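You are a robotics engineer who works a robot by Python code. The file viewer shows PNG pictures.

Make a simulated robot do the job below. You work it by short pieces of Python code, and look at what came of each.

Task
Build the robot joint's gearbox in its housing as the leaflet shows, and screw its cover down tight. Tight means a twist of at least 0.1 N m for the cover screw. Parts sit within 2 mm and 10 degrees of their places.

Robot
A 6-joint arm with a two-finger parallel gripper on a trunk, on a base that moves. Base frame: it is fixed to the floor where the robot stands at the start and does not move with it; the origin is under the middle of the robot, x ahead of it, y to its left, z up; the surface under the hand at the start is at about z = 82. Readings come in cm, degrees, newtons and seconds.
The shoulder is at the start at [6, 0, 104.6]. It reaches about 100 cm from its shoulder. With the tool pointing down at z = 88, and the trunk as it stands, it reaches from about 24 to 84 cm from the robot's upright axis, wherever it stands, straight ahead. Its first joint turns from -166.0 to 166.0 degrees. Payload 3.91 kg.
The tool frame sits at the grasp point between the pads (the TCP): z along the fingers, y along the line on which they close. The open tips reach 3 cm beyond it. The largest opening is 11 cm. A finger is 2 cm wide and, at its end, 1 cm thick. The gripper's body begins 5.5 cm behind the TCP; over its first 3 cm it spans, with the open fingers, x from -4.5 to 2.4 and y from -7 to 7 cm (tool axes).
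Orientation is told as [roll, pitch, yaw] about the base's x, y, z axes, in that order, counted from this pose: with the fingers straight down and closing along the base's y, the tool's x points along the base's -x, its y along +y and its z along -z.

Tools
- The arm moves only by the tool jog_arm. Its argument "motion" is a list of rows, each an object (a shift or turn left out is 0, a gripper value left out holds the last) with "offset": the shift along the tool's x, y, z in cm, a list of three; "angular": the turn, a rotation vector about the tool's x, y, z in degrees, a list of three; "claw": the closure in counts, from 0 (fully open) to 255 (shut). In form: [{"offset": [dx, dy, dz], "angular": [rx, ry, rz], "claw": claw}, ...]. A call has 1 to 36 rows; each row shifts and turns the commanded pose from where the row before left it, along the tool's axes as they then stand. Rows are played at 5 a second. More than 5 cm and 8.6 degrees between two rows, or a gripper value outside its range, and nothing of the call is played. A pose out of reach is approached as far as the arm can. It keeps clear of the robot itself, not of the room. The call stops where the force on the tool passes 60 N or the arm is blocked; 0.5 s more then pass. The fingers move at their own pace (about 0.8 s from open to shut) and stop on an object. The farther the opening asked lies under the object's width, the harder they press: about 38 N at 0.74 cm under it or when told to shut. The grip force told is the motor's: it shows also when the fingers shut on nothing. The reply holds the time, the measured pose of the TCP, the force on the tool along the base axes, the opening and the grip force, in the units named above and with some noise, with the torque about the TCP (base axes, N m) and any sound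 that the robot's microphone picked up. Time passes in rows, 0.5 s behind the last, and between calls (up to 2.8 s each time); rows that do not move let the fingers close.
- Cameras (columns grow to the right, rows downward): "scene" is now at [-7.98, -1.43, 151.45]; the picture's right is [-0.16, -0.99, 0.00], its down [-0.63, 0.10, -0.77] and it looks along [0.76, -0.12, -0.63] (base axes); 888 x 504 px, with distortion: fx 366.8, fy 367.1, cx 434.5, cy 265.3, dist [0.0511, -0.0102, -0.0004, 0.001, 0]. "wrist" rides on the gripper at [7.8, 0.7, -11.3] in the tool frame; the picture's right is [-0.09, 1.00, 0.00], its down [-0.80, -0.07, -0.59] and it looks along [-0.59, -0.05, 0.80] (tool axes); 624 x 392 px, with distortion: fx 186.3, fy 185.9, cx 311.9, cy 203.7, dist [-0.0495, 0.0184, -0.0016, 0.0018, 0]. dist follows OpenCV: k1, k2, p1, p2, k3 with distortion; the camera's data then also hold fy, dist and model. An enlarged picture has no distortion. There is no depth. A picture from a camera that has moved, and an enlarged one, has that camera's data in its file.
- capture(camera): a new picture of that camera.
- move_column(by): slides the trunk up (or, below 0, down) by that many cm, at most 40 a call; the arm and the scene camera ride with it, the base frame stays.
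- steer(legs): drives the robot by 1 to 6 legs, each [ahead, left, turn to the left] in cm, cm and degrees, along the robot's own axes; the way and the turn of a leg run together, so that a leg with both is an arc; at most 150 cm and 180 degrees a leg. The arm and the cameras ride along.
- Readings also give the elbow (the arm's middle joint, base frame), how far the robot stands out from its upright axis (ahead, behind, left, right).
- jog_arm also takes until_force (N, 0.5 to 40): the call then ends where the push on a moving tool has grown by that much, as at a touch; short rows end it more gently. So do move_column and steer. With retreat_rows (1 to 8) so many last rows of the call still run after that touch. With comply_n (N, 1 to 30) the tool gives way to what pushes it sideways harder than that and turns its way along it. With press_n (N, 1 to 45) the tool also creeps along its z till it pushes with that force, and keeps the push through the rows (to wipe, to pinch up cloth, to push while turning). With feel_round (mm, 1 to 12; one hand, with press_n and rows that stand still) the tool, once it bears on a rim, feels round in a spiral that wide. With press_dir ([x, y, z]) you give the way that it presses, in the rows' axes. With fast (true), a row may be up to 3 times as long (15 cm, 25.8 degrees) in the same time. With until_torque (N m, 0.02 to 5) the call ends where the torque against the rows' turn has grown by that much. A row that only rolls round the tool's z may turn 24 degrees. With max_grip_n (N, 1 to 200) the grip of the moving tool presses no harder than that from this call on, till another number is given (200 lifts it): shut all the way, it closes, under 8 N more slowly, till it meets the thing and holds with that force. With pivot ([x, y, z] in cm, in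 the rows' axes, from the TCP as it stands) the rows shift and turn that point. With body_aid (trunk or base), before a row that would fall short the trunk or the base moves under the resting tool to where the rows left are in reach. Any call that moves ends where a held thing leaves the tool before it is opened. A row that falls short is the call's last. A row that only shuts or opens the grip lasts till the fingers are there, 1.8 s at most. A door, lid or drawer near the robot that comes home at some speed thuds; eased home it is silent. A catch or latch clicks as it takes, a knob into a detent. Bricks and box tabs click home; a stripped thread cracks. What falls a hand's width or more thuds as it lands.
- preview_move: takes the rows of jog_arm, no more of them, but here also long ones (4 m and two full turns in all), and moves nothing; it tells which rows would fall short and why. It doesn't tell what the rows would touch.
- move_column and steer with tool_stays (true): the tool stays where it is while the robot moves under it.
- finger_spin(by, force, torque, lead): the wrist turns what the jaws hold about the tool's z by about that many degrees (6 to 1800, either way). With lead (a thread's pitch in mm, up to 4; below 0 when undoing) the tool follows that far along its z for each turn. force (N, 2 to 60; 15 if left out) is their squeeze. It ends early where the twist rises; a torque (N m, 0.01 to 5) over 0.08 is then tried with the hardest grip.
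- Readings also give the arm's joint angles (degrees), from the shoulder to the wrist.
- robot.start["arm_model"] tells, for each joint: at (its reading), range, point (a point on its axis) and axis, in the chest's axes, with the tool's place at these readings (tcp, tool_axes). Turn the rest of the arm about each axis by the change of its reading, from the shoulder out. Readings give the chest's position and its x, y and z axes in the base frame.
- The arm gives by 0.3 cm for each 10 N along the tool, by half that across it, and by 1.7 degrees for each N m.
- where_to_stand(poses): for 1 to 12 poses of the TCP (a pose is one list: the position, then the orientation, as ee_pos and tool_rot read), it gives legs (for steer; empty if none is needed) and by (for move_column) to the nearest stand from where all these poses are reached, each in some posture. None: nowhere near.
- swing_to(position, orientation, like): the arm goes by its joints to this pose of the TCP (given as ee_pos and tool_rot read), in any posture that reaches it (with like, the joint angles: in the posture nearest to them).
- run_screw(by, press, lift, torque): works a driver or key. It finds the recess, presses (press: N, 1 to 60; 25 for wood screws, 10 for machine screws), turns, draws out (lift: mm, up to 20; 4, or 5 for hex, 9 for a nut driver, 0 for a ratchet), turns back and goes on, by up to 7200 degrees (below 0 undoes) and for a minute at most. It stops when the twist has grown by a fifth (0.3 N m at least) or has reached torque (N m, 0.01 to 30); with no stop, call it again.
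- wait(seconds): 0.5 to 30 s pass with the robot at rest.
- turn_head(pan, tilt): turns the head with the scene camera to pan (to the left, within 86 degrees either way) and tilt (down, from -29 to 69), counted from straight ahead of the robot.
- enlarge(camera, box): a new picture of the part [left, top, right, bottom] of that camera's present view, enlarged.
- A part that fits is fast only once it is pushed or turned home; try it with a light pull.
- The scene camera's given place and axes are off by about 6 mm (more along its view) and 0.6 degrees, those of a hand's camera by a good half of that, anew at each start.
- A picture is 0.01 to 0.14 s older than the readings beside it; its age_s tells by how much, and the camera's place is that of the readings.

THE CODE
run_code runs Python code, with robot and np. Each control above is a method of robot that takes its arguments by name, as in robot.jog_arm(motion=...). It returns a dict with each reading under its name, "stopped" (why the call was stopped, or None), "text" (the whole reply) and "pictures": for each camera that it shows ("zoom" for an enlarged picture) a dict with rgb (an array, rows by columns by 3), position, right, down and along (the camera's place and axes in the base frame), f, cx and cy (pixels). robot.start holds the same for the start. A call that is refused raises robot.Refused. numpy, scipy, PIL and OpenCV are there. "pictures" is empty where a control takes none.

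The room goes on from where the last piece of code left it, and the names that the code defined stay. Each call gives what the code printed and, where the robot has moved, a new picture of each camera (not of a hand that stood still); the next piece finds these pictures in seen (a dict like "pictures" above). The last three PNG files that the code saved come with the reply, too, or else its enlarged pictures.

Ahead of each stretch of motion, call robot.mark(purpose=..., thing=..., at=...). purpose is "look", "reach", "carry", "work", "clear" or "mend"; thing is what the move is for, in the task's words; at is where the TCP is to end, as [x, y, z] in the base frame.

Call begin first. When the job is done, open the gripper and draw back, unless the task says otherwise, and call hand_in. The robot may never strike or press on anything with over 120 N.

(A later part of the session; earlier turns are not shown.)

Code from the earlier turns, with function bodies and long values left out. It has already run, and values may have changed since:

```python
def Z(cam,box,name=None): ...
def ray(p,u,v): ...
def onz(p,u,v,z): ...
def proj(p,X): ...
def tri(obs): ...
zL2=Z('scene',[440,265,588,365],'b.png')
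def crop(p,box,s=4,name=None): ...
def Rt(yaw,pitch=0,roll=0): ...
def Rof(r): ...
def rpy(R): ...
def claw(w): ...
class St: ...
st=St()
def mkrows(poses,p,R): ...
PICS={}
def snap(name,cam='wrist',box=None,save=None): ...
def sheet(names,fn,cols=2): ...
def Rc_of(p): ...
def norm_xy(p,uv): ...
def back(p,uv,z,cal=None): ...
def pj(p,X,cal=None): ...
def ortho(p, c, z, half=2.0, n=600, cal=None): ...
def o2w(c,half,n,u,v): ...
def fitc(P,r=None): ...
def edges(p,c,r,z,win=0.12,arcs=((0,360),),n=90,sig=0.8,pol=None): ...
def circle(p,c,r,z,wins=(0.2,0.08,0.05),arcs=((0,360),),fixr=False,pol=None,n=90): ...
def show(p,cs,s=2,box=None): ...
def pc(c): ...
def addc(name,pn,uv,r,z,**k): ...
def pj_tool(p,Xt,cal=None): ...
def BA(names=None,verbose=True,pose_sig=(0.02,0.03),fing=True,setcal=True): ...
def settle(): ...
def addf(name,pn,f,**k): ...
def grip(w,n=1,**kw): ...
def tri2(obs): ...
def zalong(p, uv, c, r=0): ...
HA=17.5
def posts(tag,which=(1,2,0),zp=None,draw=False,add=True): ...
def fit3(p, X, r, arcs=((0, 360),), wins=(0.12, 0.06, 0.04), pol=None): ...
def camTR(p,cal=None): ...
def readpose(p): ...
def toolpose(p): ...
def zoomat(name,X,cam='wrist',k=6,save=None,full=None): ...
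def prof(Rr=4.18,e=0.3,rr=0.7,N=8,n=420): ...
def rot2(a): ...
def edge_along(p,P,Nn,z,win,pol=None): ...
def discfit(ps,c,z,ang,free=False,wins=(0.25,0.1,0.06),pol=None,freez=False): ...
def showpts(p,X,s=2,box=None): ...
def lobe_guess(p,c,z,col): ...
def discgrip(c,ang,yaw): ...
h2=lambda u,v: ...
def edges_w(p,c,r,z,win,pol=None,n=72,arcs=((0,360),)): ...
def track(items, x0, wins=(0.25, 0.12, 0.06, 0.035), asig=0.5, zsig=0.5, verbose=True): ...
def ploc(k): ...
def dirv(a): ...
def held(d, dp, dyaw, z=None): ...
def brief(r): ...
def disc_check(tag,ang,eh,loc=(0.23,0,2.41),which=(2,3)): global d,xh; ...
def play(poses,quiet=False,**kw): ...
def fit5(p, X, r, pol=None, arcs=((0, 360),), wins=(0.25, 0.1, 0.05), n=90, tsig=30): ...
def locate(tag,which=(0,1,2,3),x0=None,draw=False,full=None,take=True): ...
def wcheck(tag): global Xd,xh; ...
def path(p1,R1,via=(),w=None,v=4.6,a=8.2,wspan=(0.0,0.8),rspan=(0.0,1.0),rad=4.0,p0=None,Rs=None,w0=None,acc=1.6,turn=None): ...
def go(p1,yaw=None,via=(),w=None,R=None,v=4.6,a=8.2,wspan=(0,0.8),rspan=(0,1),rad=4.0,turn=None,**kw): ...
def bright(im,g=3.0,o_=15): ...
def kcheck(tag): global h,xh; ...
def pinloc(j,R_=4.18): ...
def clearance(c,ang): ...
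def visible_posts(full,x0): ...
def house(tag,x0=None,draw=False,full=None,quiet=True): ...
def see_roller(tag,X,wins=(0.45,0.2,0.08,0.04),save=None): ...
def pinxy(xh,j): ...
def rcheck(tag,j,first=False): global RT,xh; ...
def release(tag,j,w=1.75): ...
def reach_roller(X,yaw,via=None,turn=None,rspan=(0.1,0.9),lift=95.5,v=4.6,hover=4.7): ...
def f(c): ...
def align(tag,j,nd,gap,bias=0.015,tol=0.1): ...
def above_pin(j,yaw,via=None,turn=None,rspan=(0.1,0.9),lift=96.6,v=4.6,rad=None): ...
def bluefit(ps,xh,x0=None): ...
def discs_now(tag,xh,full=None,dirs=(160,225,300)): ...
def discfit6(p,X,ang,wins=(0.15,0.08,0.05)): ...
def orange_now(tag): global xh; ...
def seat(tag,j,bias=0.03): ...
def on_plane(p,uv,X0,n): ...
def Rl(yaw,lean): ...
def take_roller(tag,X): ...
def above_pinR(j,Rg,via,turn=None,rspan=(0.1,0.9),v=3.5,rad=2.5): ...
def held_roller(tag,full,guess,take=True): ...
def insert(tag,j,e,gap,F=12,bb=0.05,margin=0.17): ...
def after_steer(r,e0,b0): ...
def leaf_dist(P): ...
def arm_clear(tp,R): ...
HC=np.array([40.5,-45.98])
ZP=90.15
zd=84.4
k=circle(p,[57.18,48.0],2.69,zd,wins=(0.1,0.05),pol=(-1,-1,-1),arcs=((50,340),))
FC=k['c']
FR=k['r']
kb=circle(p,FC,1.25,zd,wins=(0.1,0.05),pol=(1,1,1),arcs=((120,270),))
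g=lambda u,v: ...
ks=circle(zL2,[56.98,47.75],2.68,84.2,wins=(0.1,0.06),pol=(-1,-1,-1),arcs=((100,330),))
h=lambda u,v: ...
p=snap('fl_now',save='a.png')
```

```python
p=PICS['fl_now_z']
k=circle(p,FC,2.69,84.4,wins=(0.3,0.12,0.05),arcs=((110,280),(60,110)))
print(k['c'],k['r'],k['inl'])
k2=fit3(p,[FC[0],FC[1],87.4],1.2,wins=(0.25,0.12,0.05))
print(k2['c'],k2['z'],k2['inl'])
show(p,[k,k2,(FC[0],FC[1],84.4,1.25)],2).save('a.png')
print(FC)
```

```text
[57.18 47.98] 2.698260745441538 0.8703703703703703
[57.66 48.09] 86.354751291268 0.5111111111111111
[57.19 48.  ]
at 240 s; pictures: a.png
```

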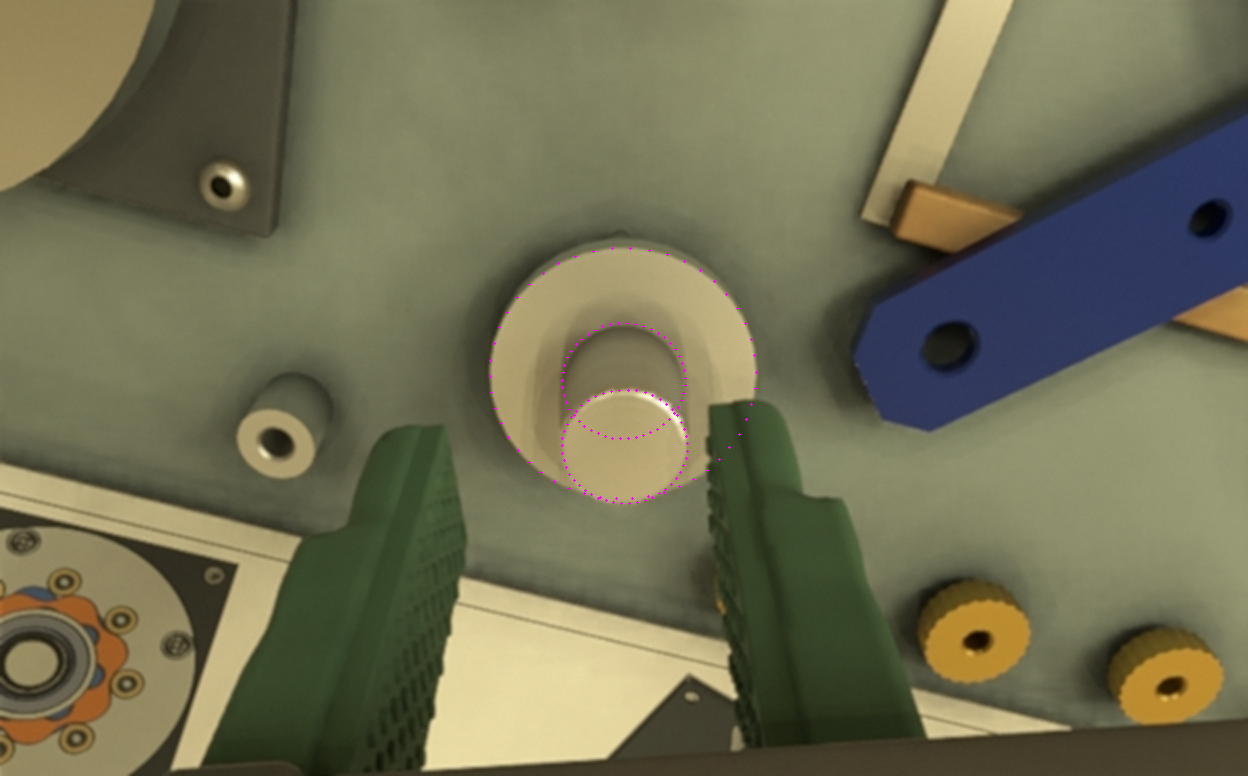

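```python
robot.mark(purpose='reach',thing='output flange',at=[57.19,48.0,88.1])
r=go([57.19,48.0,88.1],yaw=20,via=[[57.19,48.0,91.5]],v=2.0,rad=2.0,rspan=(0,0.6))
p=snap('fl_g0',save='a.png')
pz=zoomat('fl_g0z',[57.2,48,85],k=3,full=p)
k=circle(pz,FC,2.69,84.4,wins=(0.4,0.15,0.05),arcs=((140,260),))
print(k['c'],k['r'],k['inl'])
k=circle(pz,FC,2.69,84.4,wins=(0.4,0.15,0.05),arcs=((140,260),),fixr=True)
print(k['c'],k['r'],k['inl'])
show(pz,[k,(*k['c'],84.4,1.25),(*k['c'],87.4,1.2)],2).save('b.png')
```

```text
t 240.9 pos [57.14, 48.0, 87.82] rot [-0.2, 0.2, 20.1] F [0.6, -0.4, 0.1] T [-0.01, 0.03, 0.0] w 3.59 g 0.0 stop 
    cmd [57.19 48.   88.1 ] [ 0.  0. 20.] err [-0.05  0.   -0.28]
[56.72 47.76] 2.376688902286901 0.7666666666666667
[57.2  47.92] 2.69 1.0
at 241 s; pictures: scene, wrist, a.png, b.png
```

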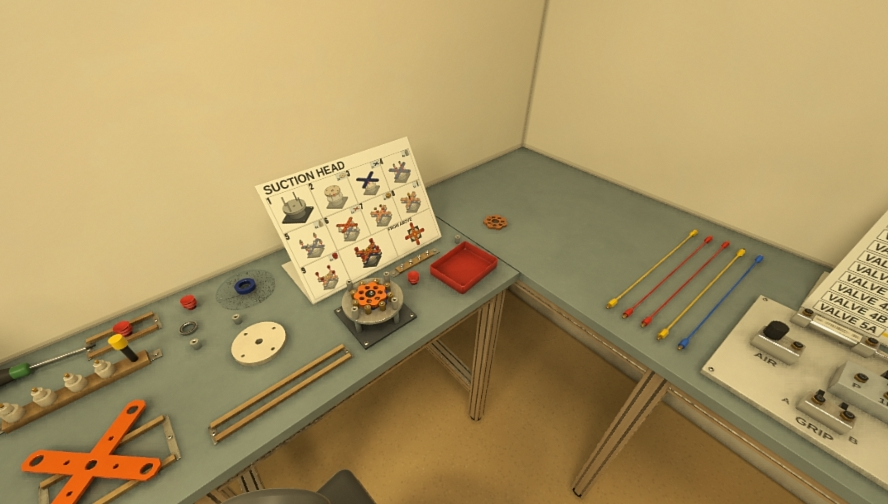

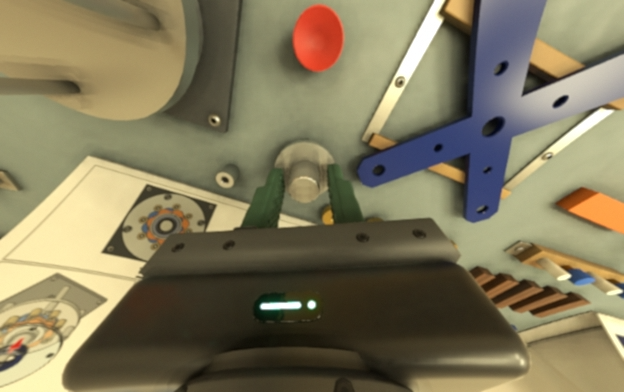

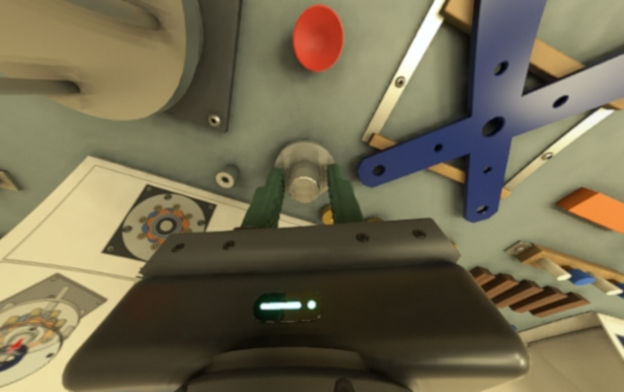

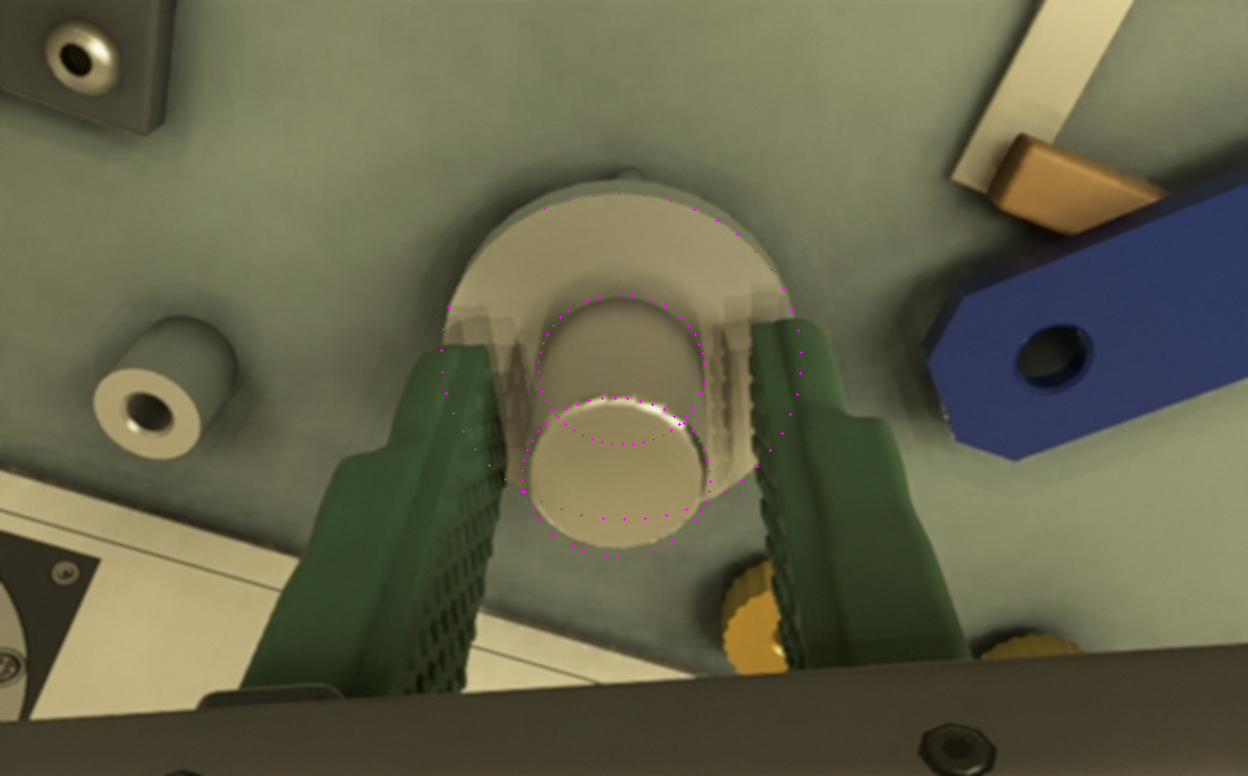

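```python
r=grip(0.0,max_grip_n=30)
p=snap('fl_g1')
pz=zoomat('fl_g1z',[57.2,48,85],k=4,full=p)
k=circle(pz,FC,2.69,84.4,wins=(0.4,0.15,0.05),arcs=((140,260),),fixr=True)
print(k['c'],k['r'],k['inl'])
pin=np.r_[k['c']+2.2*dirv(192.3)]
sheet([show(pz,[k,(*k['c'],84.4,1.25),(*k['c'],87.4,1.2),(*pin,82.2,0.26)],2)],'a.png',1)
pz6=zoomat('fl_g1p',[*pin,82.5],k=6,full=p); 
crop(pz6,(212,130,412,260),5,'b.png');
```

```text
t 241.8 pos [57.17, 48.01, 87.84] rot [-0.2, 0.2, 20.1] F [-0.8, 0.4, 0.6] T [0.02, 0.0, 0.04] w 2.24 g 29.0 stop 
    mean force: [-0.06, 0.0, 0.13]
    cmd [57.19 48.   88.1 ] [ 0.  0. 20.] err [-0.02  0.01 -0.26]
[57.13 47.87] 2.69 0.4666666666666667
at 242 s; pictures: scene, wrist, a.png, b.png
```

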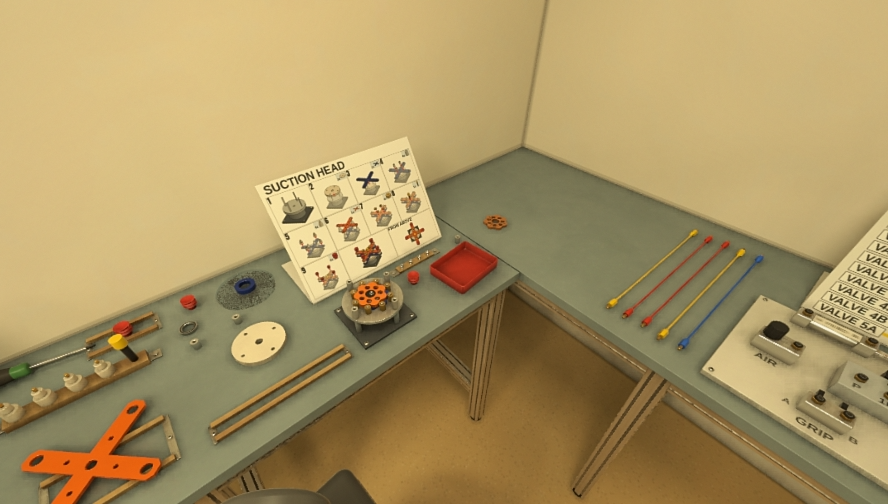

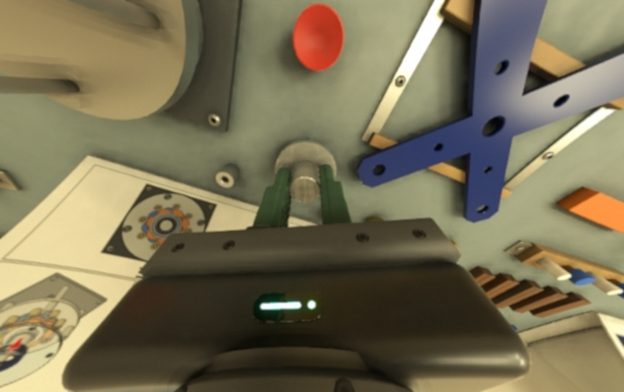

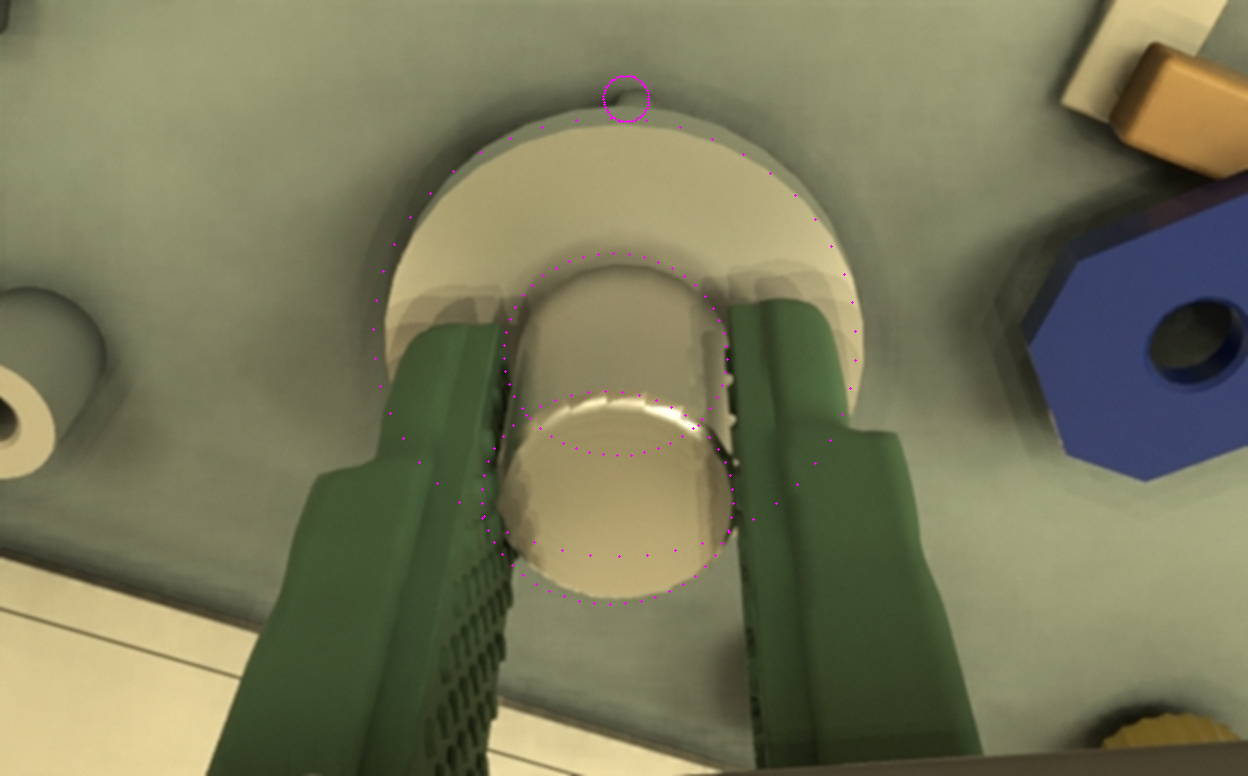

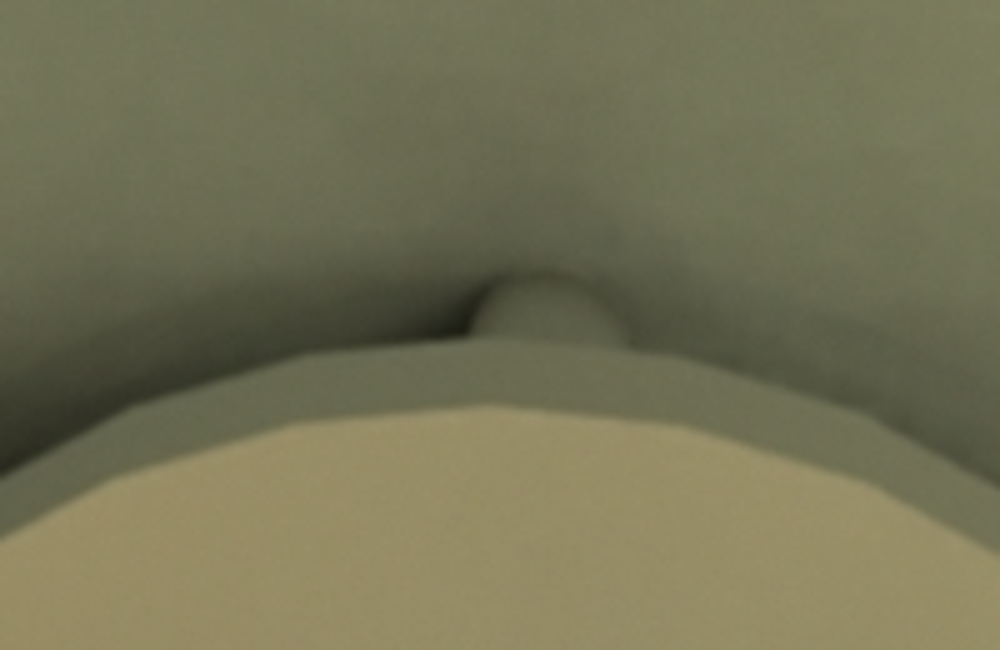

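```python
pz=PICS['fl_g1z']
k=circle(pz,[57.19,48.0],2.66,84.4,wins=(0.2,0.08,0.05),arcs=((112,288),),pol=(-1,-1,0))
print(k['c'],k['r'],k['inl'])
k2=circle(pz,[57.19,48.0],1.12,87.4,wins=(0.15,0.08,0.05),arcs=((-40,80),),pol=(-1,-1,0)); print(k2['c'],k2['r'],k2['inl'])
pz6=PICS['fl_g1p']
uvp=np.array([212+548/5,130+272/5])
for z in (82.0,82.2,82.4,82.6): 
    X=back(pz6,uvp,z)[0]; d=X[:2]-k['c']; print(z,np.linalg.norm(d),np.degrees(np.arctan2(d[1],d[0]))%360)
show(pz,[k,k2,(*k['c'],84.4,1.2),(*k['c'],83.85,k['r'])],2).save('a.png')
print(st.R.T@(np.r_[k['c'],84.4]-st.p))
```

```text
[57.16 47.98] 2.6785313496415997 1.0
[57.11 47.94] 1.1227309239626602 0.8666666666666667
82.0 2.3128980891664535 191.65748229551946
82.2 2.373915071267291 191.67593846313463
82.4 2.4349322873448163 191.69346964252708
82.6 2.495949720239296 191.7101436686815
[ 0.04 -0.01  3.7 ]
at 242 s; pictures: a.png
```

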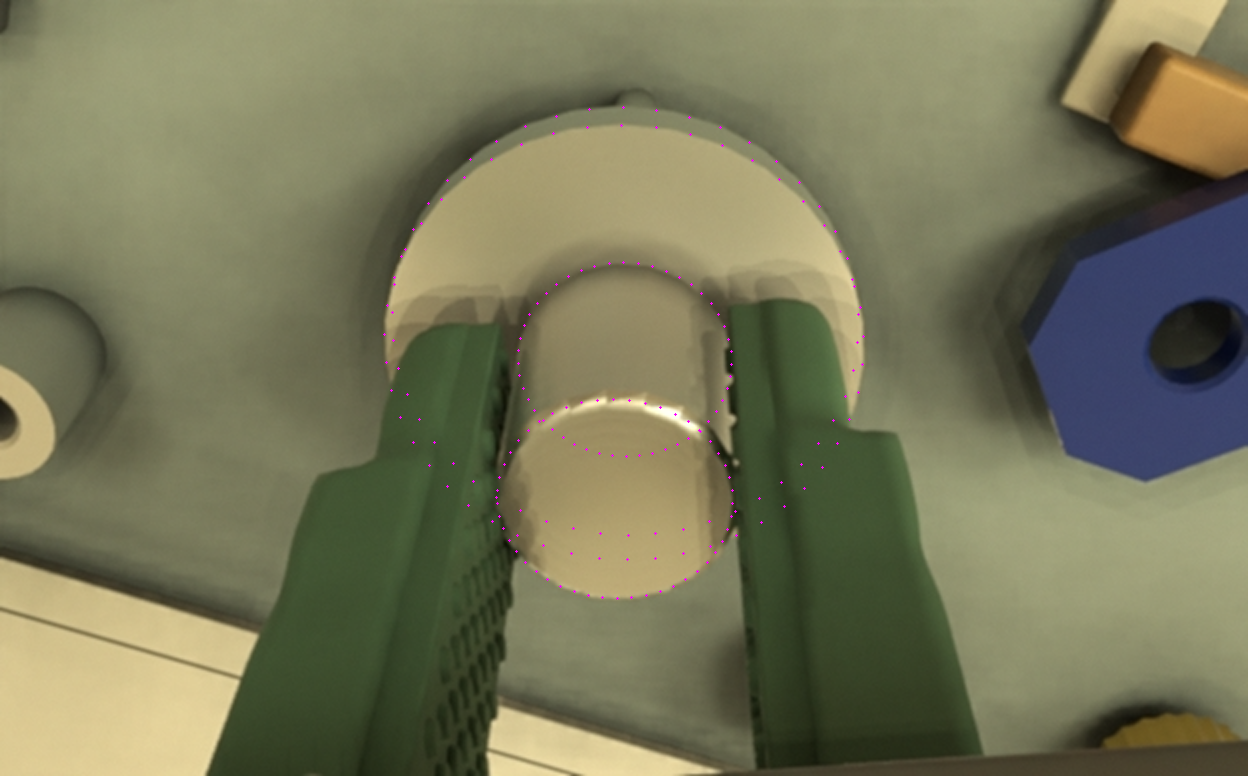

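```python
FLt=st.R.T@(np.r_[k['c'],84.4]-st.p)
robot.mark(purpose='carry',thing='output flange',at=[40.5,-46.0,93.5])
r=go([40.5,-45.98,96.7],yaw=15.4,via=[[57.19,48.0,101.0],[45,-3,102],[40.5,-45.98,101.0]],rad=4.0,rspan=(0.15,0.85))
full=snap('fl_h0')
xh=house('fl_h0',x0=np.r_[HC,ZP,HA],draw='a.png',full=full)
pz=zoomat('fl_h0z',[*HC,ZP+1],k=3,full=full)
fc=st.p+st.R@FLt
k=circle(pz,fc[:2],2.68,fc[2],wins=(0.2,0.08,0.05),arcs=((108,284),),pol=(-1,-1,0)); print(k['c'],k['r'],k['inl'],fc)
show(pz,[k],2).save('b.png')
```

```text
t 248.1 pos [40.63, -46.04, 96.68] rot [-0.2, -0.1, 15.5] F [0.7, 0.3, -0.8] T [-0.02, -0.03, -0.02] w 2.25 g 29.2 stop 
    cmd [ 40.5  -45.98  96.7 ] [ 0.   0.  15.4] err [ 0.13 -0.06 -0.02]
(1, 2, 3) fit [40.59, -45.922, 90.226, 17.418] inl [1.0, 0.88, 0.85, 0.89, 1.0, 0.99]
[ 40.48 -46.  ] 2.684752024994696 0.9772727272727273 [ 40.46 -46.    93.  ]
at 248 s; pictures: scene, wrist, a.png, b.png
```

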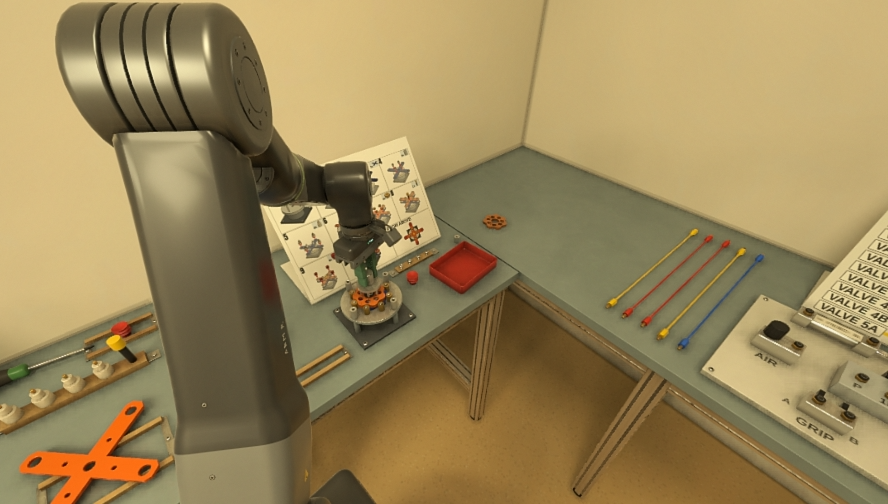

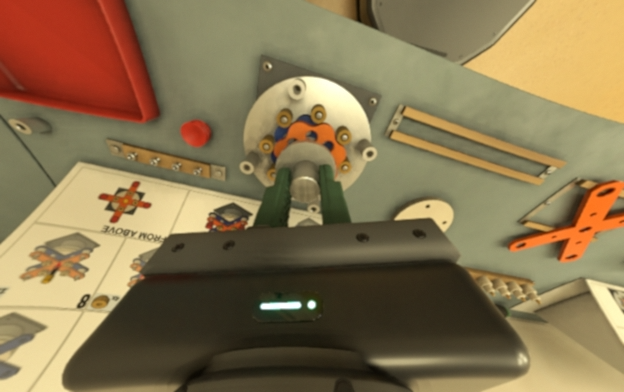

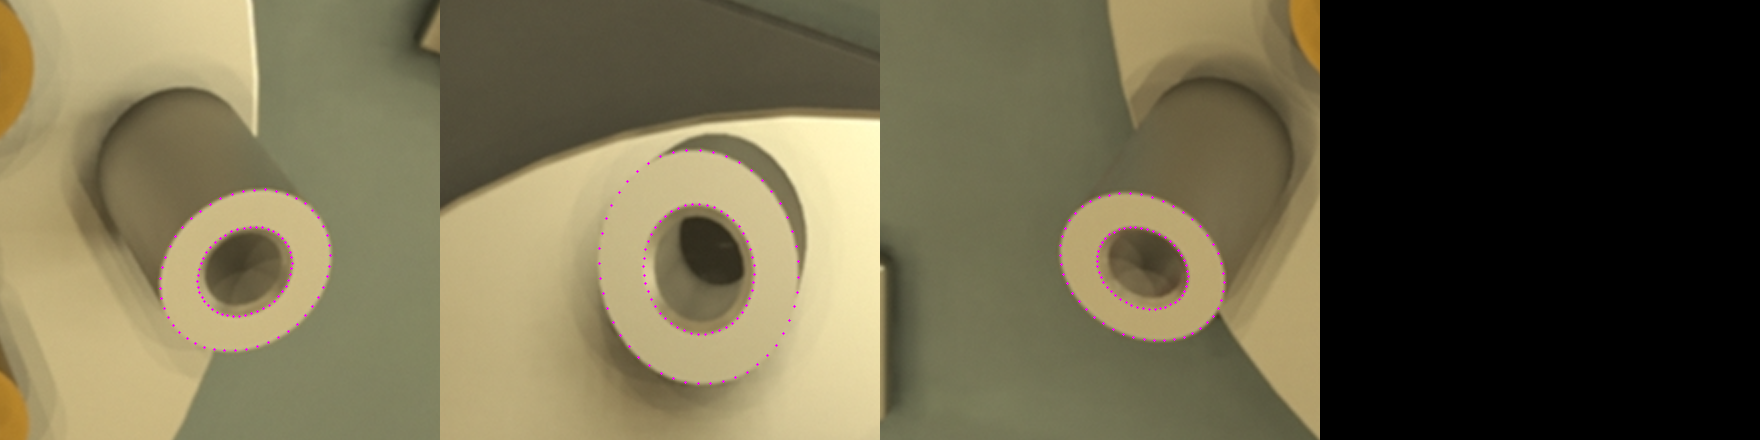

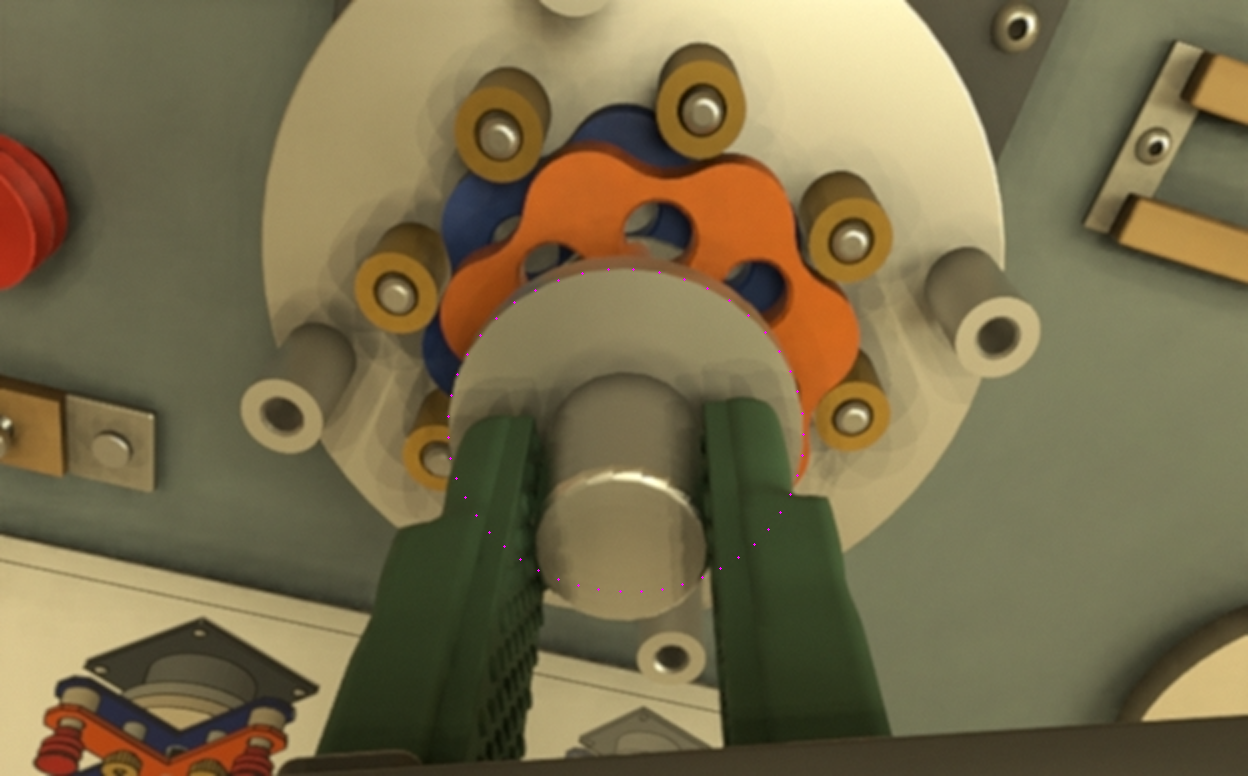

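```python
def flange_now(tag,draw=True):
    global xh
    full=snap(tag); xh=house(tag,x0=xh,full=full)
    fc=st.p+st.R@FLt
    pz=zoomat(tag+'z',fc-[0.8,0.2,0.5],k=4,full=full)
    yw=rpy(st.R)[2]
    k=circle(pz,fc[:2],2.68,fc[2],wins=(0.15,0.08,0.05),arcs=((yw+93,yw+269),),pol=(-1,-1,0))
    print('flange',k['c'],round(k['r'],3),round(k['inl'],2),'pred',fc,'-> housing minus flange',xh[:2]-k['c'],'disc top over posts',fc[2]-xh[2])
    if draw: show(pz,[k],2).save('b.png')
    return xh[:2]-k['c']
r=go(st.p+[0.10,0.07,-1.15],v=0.6,until_force=4)
e=flange_now('fl_h1')
```

```text
t 248.9 pos [40.66, -45.86, 95.63] rot [-0.2, -0.1, 15.5] F [-0.6, -0.4, -0.9] T [0.01, -0.02, 0.0] w 2.25 g 28.6 stop 
    cmd [ 40.6  -45.91  95.55] [ 0.   0.  15.4] err [0.06 0.05 0.08]
(1, 2, 3) fit [40.547, -45.977, 90.196, 17.429] inl [1.0, 0.83, 0.88, 0.89, 1.0, 0.97]
flange [ 40.57 -45.93] 2.676 0.98 pred [ 40.56 -45.93  91.85] -> housing minus flange [-0.02 -0.05] disc top over posts 1.6538827487558478
at 249 s; pictures: scene, wrist, b.png
```

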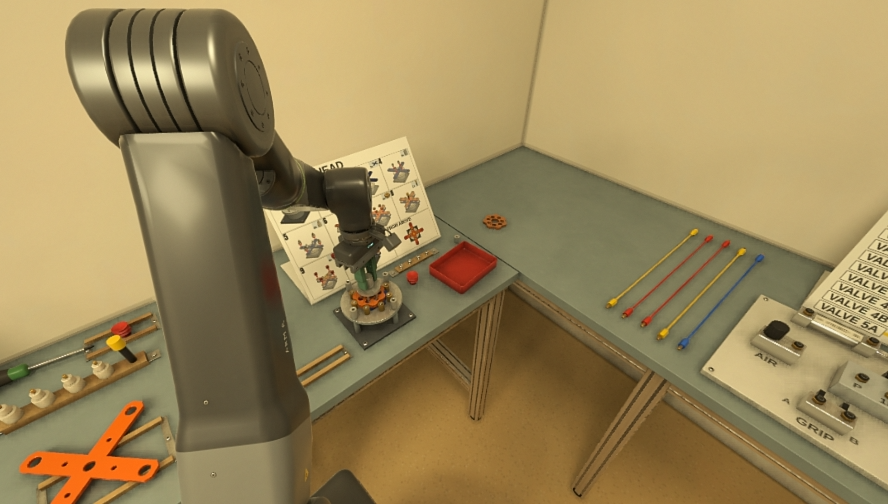

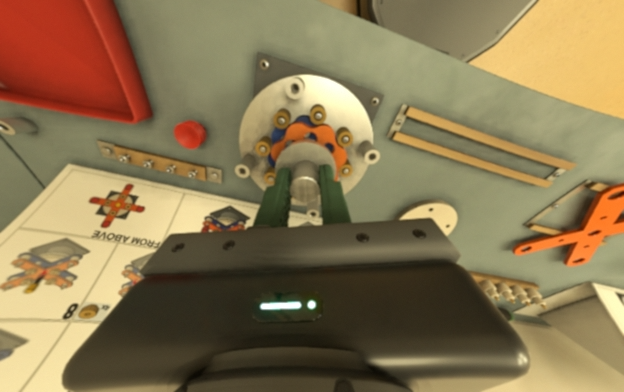

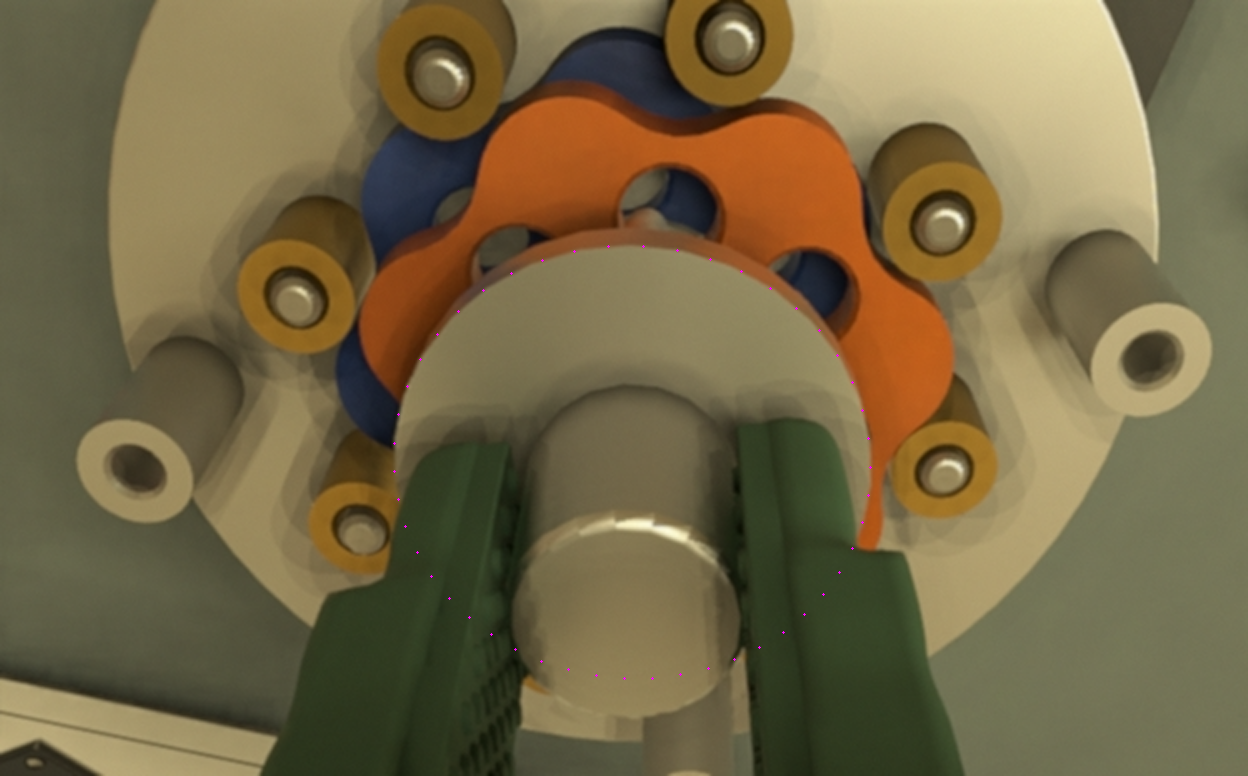

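```python
z0=st.p[2]
r=go(st.p+[-0.015,-0.035,-1.0],v=0.25,until_force=6)
e=flange_now('fl_h2')
```

```text
t 250.4 pos [40.69, -45.98, 94.63] rot [-0.2, -0.1, 15.5] F [0.3, 0.6, -1.2] T [-0.01, 0.02, 0.01] w 2.25 g 29.1 stop 
    cmd [ 40.59 -45.94  94.55] [ 0.   0.  15.4] err [ 0.1  -0.04  0.08]
(1, 2, 3) fit [40.524, -45.961, 90.199, 17.436] inl [1.0, 0.86, 0.88, 0.89, 1.0, 0.97]
flange [ 40.56 -45.96] 2.681 0.98 pred [ 40.55 -45.96  90.85] -> housing minus flange [-0.03  0.  ] disc top over posts 0.6514306193257227
at 250 s; pictures: scene, wrist, b.png
```

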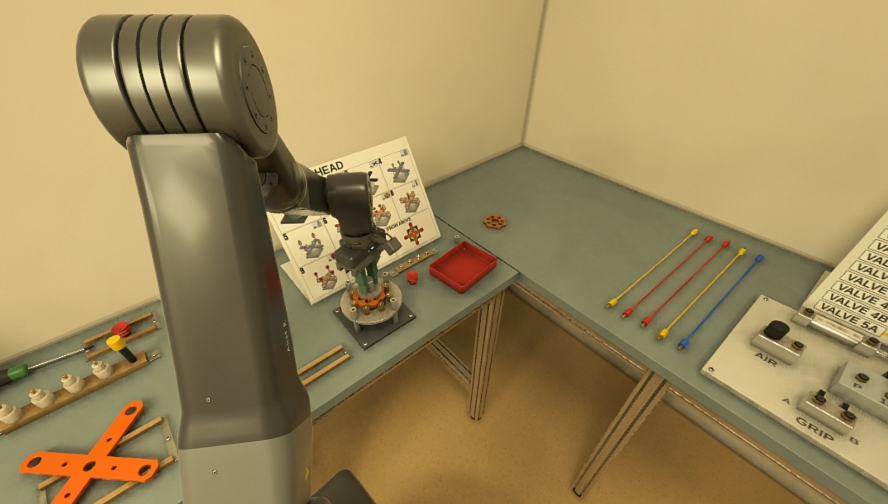

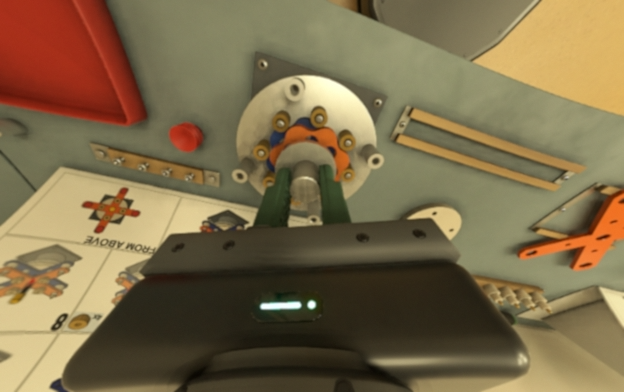

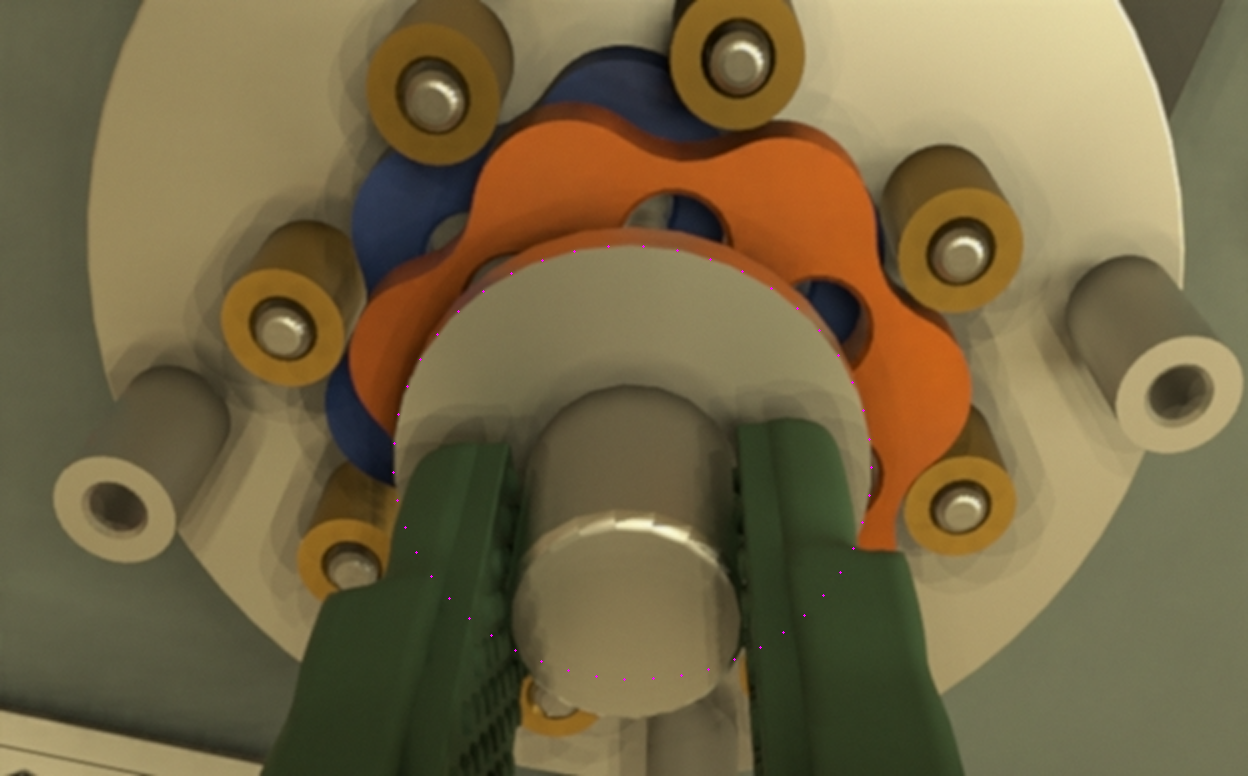

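```python
r=go(st.p+[-0.02,0.0,-1.3],v=0.22,until_force=7)
e=flange_now('fl_h3')
```

```text
t 252.1 pos [40.56, -45.84, 93.88] rot [-0.1, 0.0, 15.6] F [-2.4, -2.0, 0.4] T [-0.08, 0.09, 0.01] w 2.25 g 29.2 stop stopped in row 6: the force on the tool changed by as much as was asked; the commanded pose now lies on the row's line, as far along as the tool got
    cmd [ 40.57 -45.94  93.88] [ 0.   0.  15.4] err [-0.01  0.1   0.  ]
(1, 2, 3) fit [40.606, -45.954, 90.273, 17.442] inl [1.0, 0.9, 0.85, 0.89, 1.0, 1.0]
flange [ 40.54 -45.96] 2.678 0.98 pred [ 40.54 -45.96  90.18] -> housing minus flange [0.07 0.01] disc top over posts -0.09325616304406026
at 252 s; pictures: scene, wrist, b.png
```

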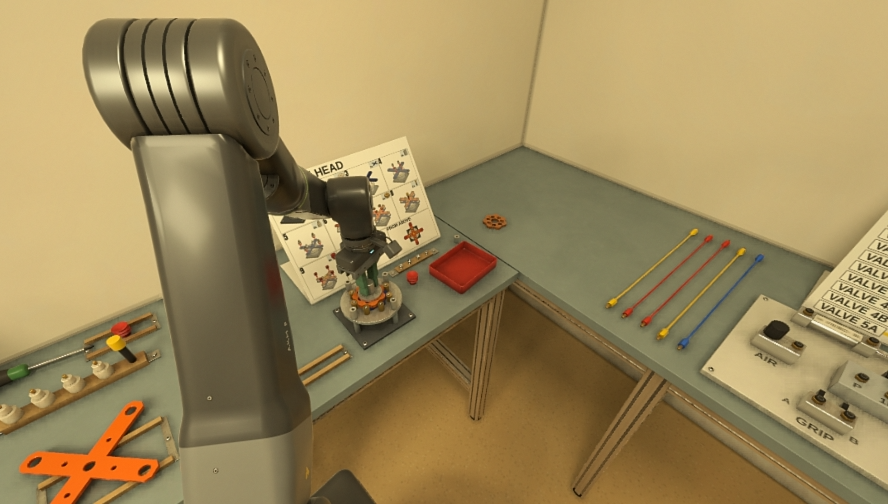

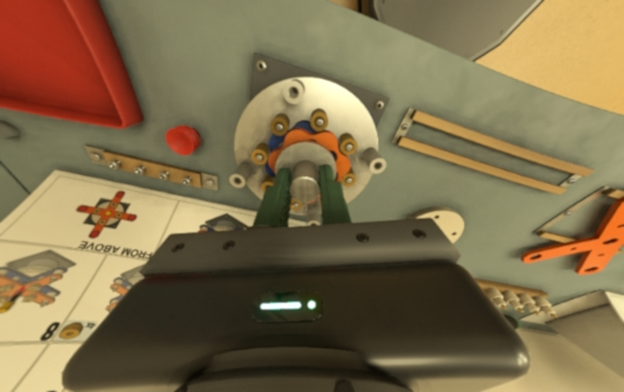

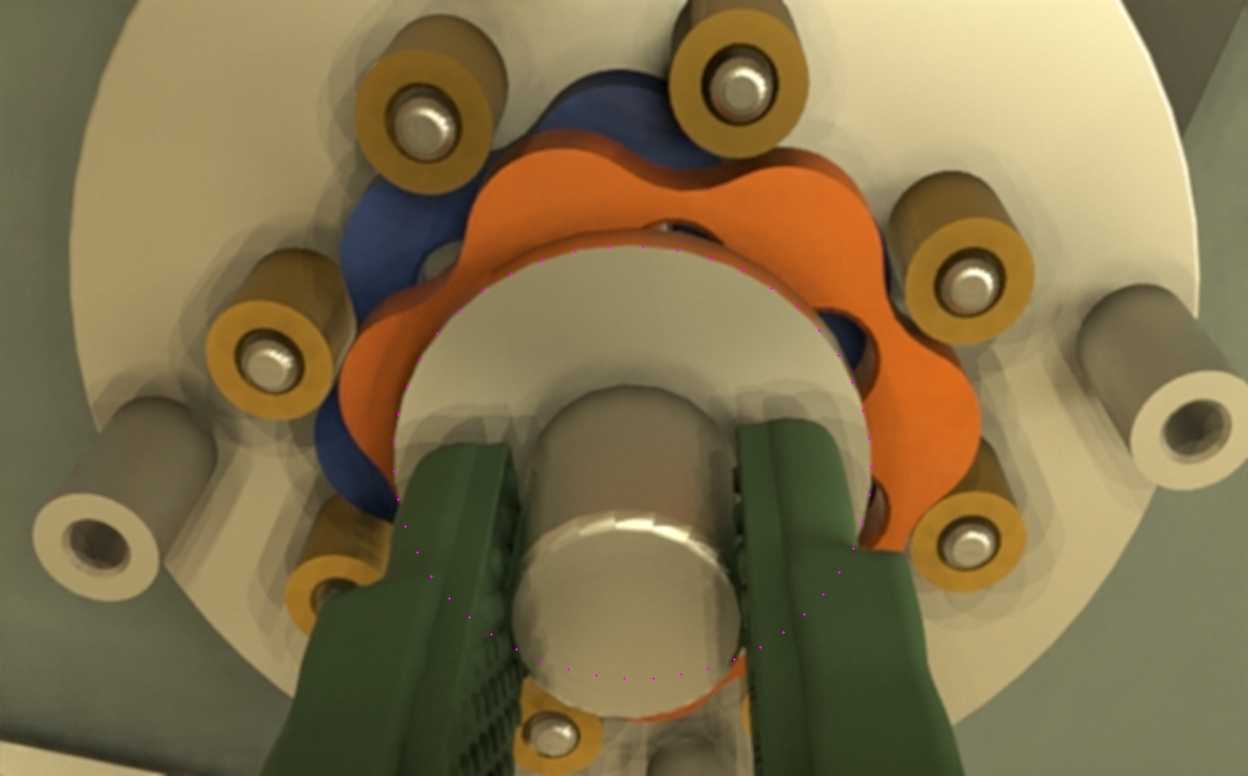

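```python
robot.mark(purpose='work',thing='output flange',at=[40.58,-45.94,93.7])
r=play([(st.p.copy(),st.R.copy(),None)]*4,press_n=8)
print(r['text'])
e=flange_now('fl_h4')
```

```text
t 253.1 pos [40.56, -45.84, 93.88] rot [-0.1, 0.0, 15.6] F [-2.1, -1.4, 8.0] T [-0.02, 0.13, -0.03] w 2.25 g 28.8 stop 
    mean force: [-1.91, -1.39, 5.17]
    cmd [ 40.56 -45.84  93.88] [ 0.   0.  15.4] err [0. 0. 0.]
time_s: 253.1
ee_pos: [40.56, -45.84, 93.88]
tool_rot: [-0.1, 0.0, 15.6]
ft_force: [-2.1, -1.4, 8.0]
mean force: [-1.91, -1.39, 5.17]
torque: [-0.02, 0.13, -0.03]
width: 2.25
gripper_force: 28.8
joint angles: [39.0, 41.7, 0.0, 85.2, -0.3, 52.9, -54.3]
elbow: [24.67, -24.46, 140.12]
joints allow a turn about the tool's z of: [220.0, -110.0]
trunk travel left (down, up): [-46.1, 7.9]
robot x, y, heading: [-0.84, -8.59, -0.2]
stands out: [51.3, 28.0, 28.0, 43.2]
chest position: [-0.68, -8.84, 104.62]
chest axes: [[1.0, 0.0001, -0.0003], [-0.0001, 1.0, 0.001], [0.0003, -0.001, 1.0]]
head pan, tilt: [-45.0, 41.9]
(1, 2, 3) fit [40.594, -45.849, 90.273, 17.389] inl [1.0, 0.81, 0.88, 0.88, 1.0, 0.92]
flange [ 40.52 -45.86] 2.676 1.0 pred [ 40.52 -45.86  90.18] -> housing minus flange [0.07 0.01] disc top over posts -0.09300535891534878
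at 253 s; pictures: scene, wrist, b.png
```

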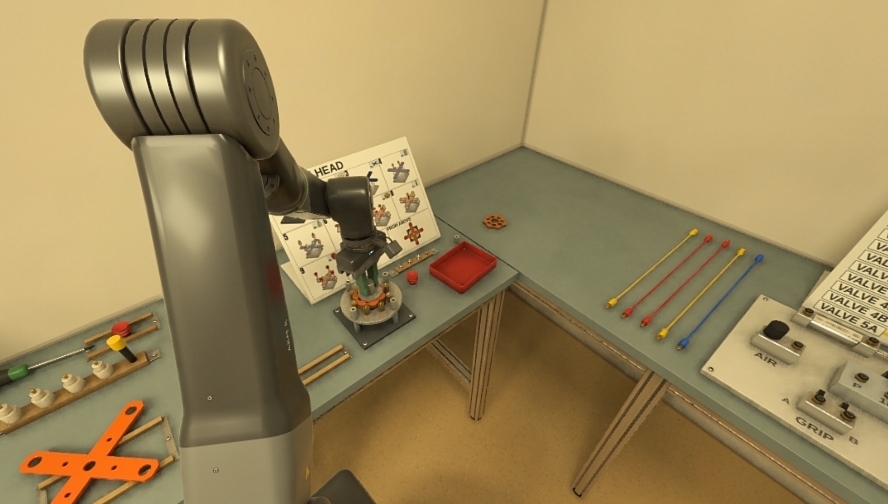

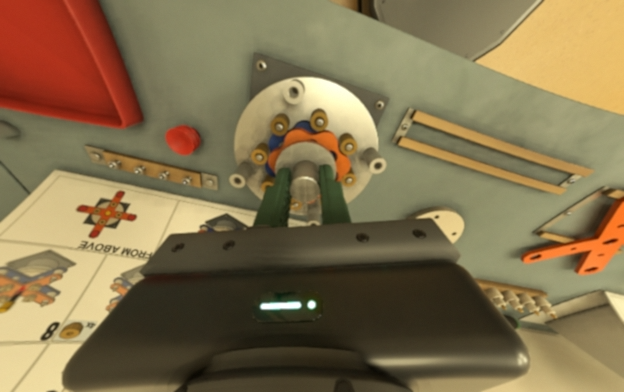

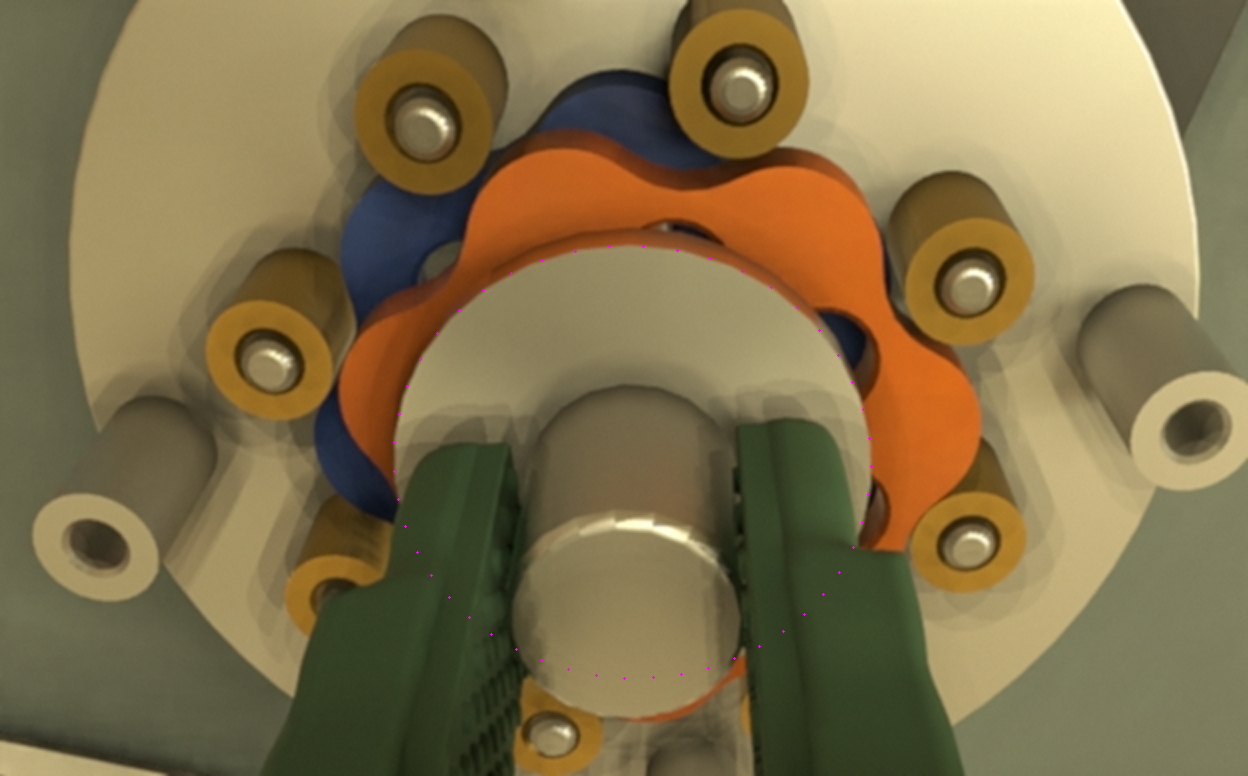

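```python
full=snap('sc_f','scene')
pz=zoomat('sc_fz',[*HC,ZP],'scene',k=10,full=full)
crop(pz,(222,126,666,378),3,'a.png')
# flange: top and bottom edges jointly, assuming it is centred on the housing
pz=PICS['fl_h4z']; yw=15.4
o_,_=camTR(pz)
k=circle(pz,[40.52,-45.86],2.68,90.18,wins=(0.15,0.08,0.05),arcs=((yw+93,yw+269),),pol=(-1,-1,0))
for z in (90.18,90.1,90.0,89.9):
    x,res=fitc(back(pz,k['uv'],z)); print(z-xh[2],x[:2]-xh[:2],x[2],res.std())
print([n for n in PICS if 'lea' in n.lower() or n.startswith('L') or n.startswith('z')])
```

```text
-0.09300535891534878 [-0.07 -0.01] 2.6763072204762004 0.0056411460045711495
-0.17300535891536128 [-0.03 -0.01] 2.6908347792911997 0.0056719261346667
-0.2730053589153556 [0.02 0.  ] 2.7089941406371403 0.005710405222060086
-0.3730053589153499 [0.07 0.01] 2.727153406557422 0.005748888682815515
[]
at 253 s; pictures: a.png
```

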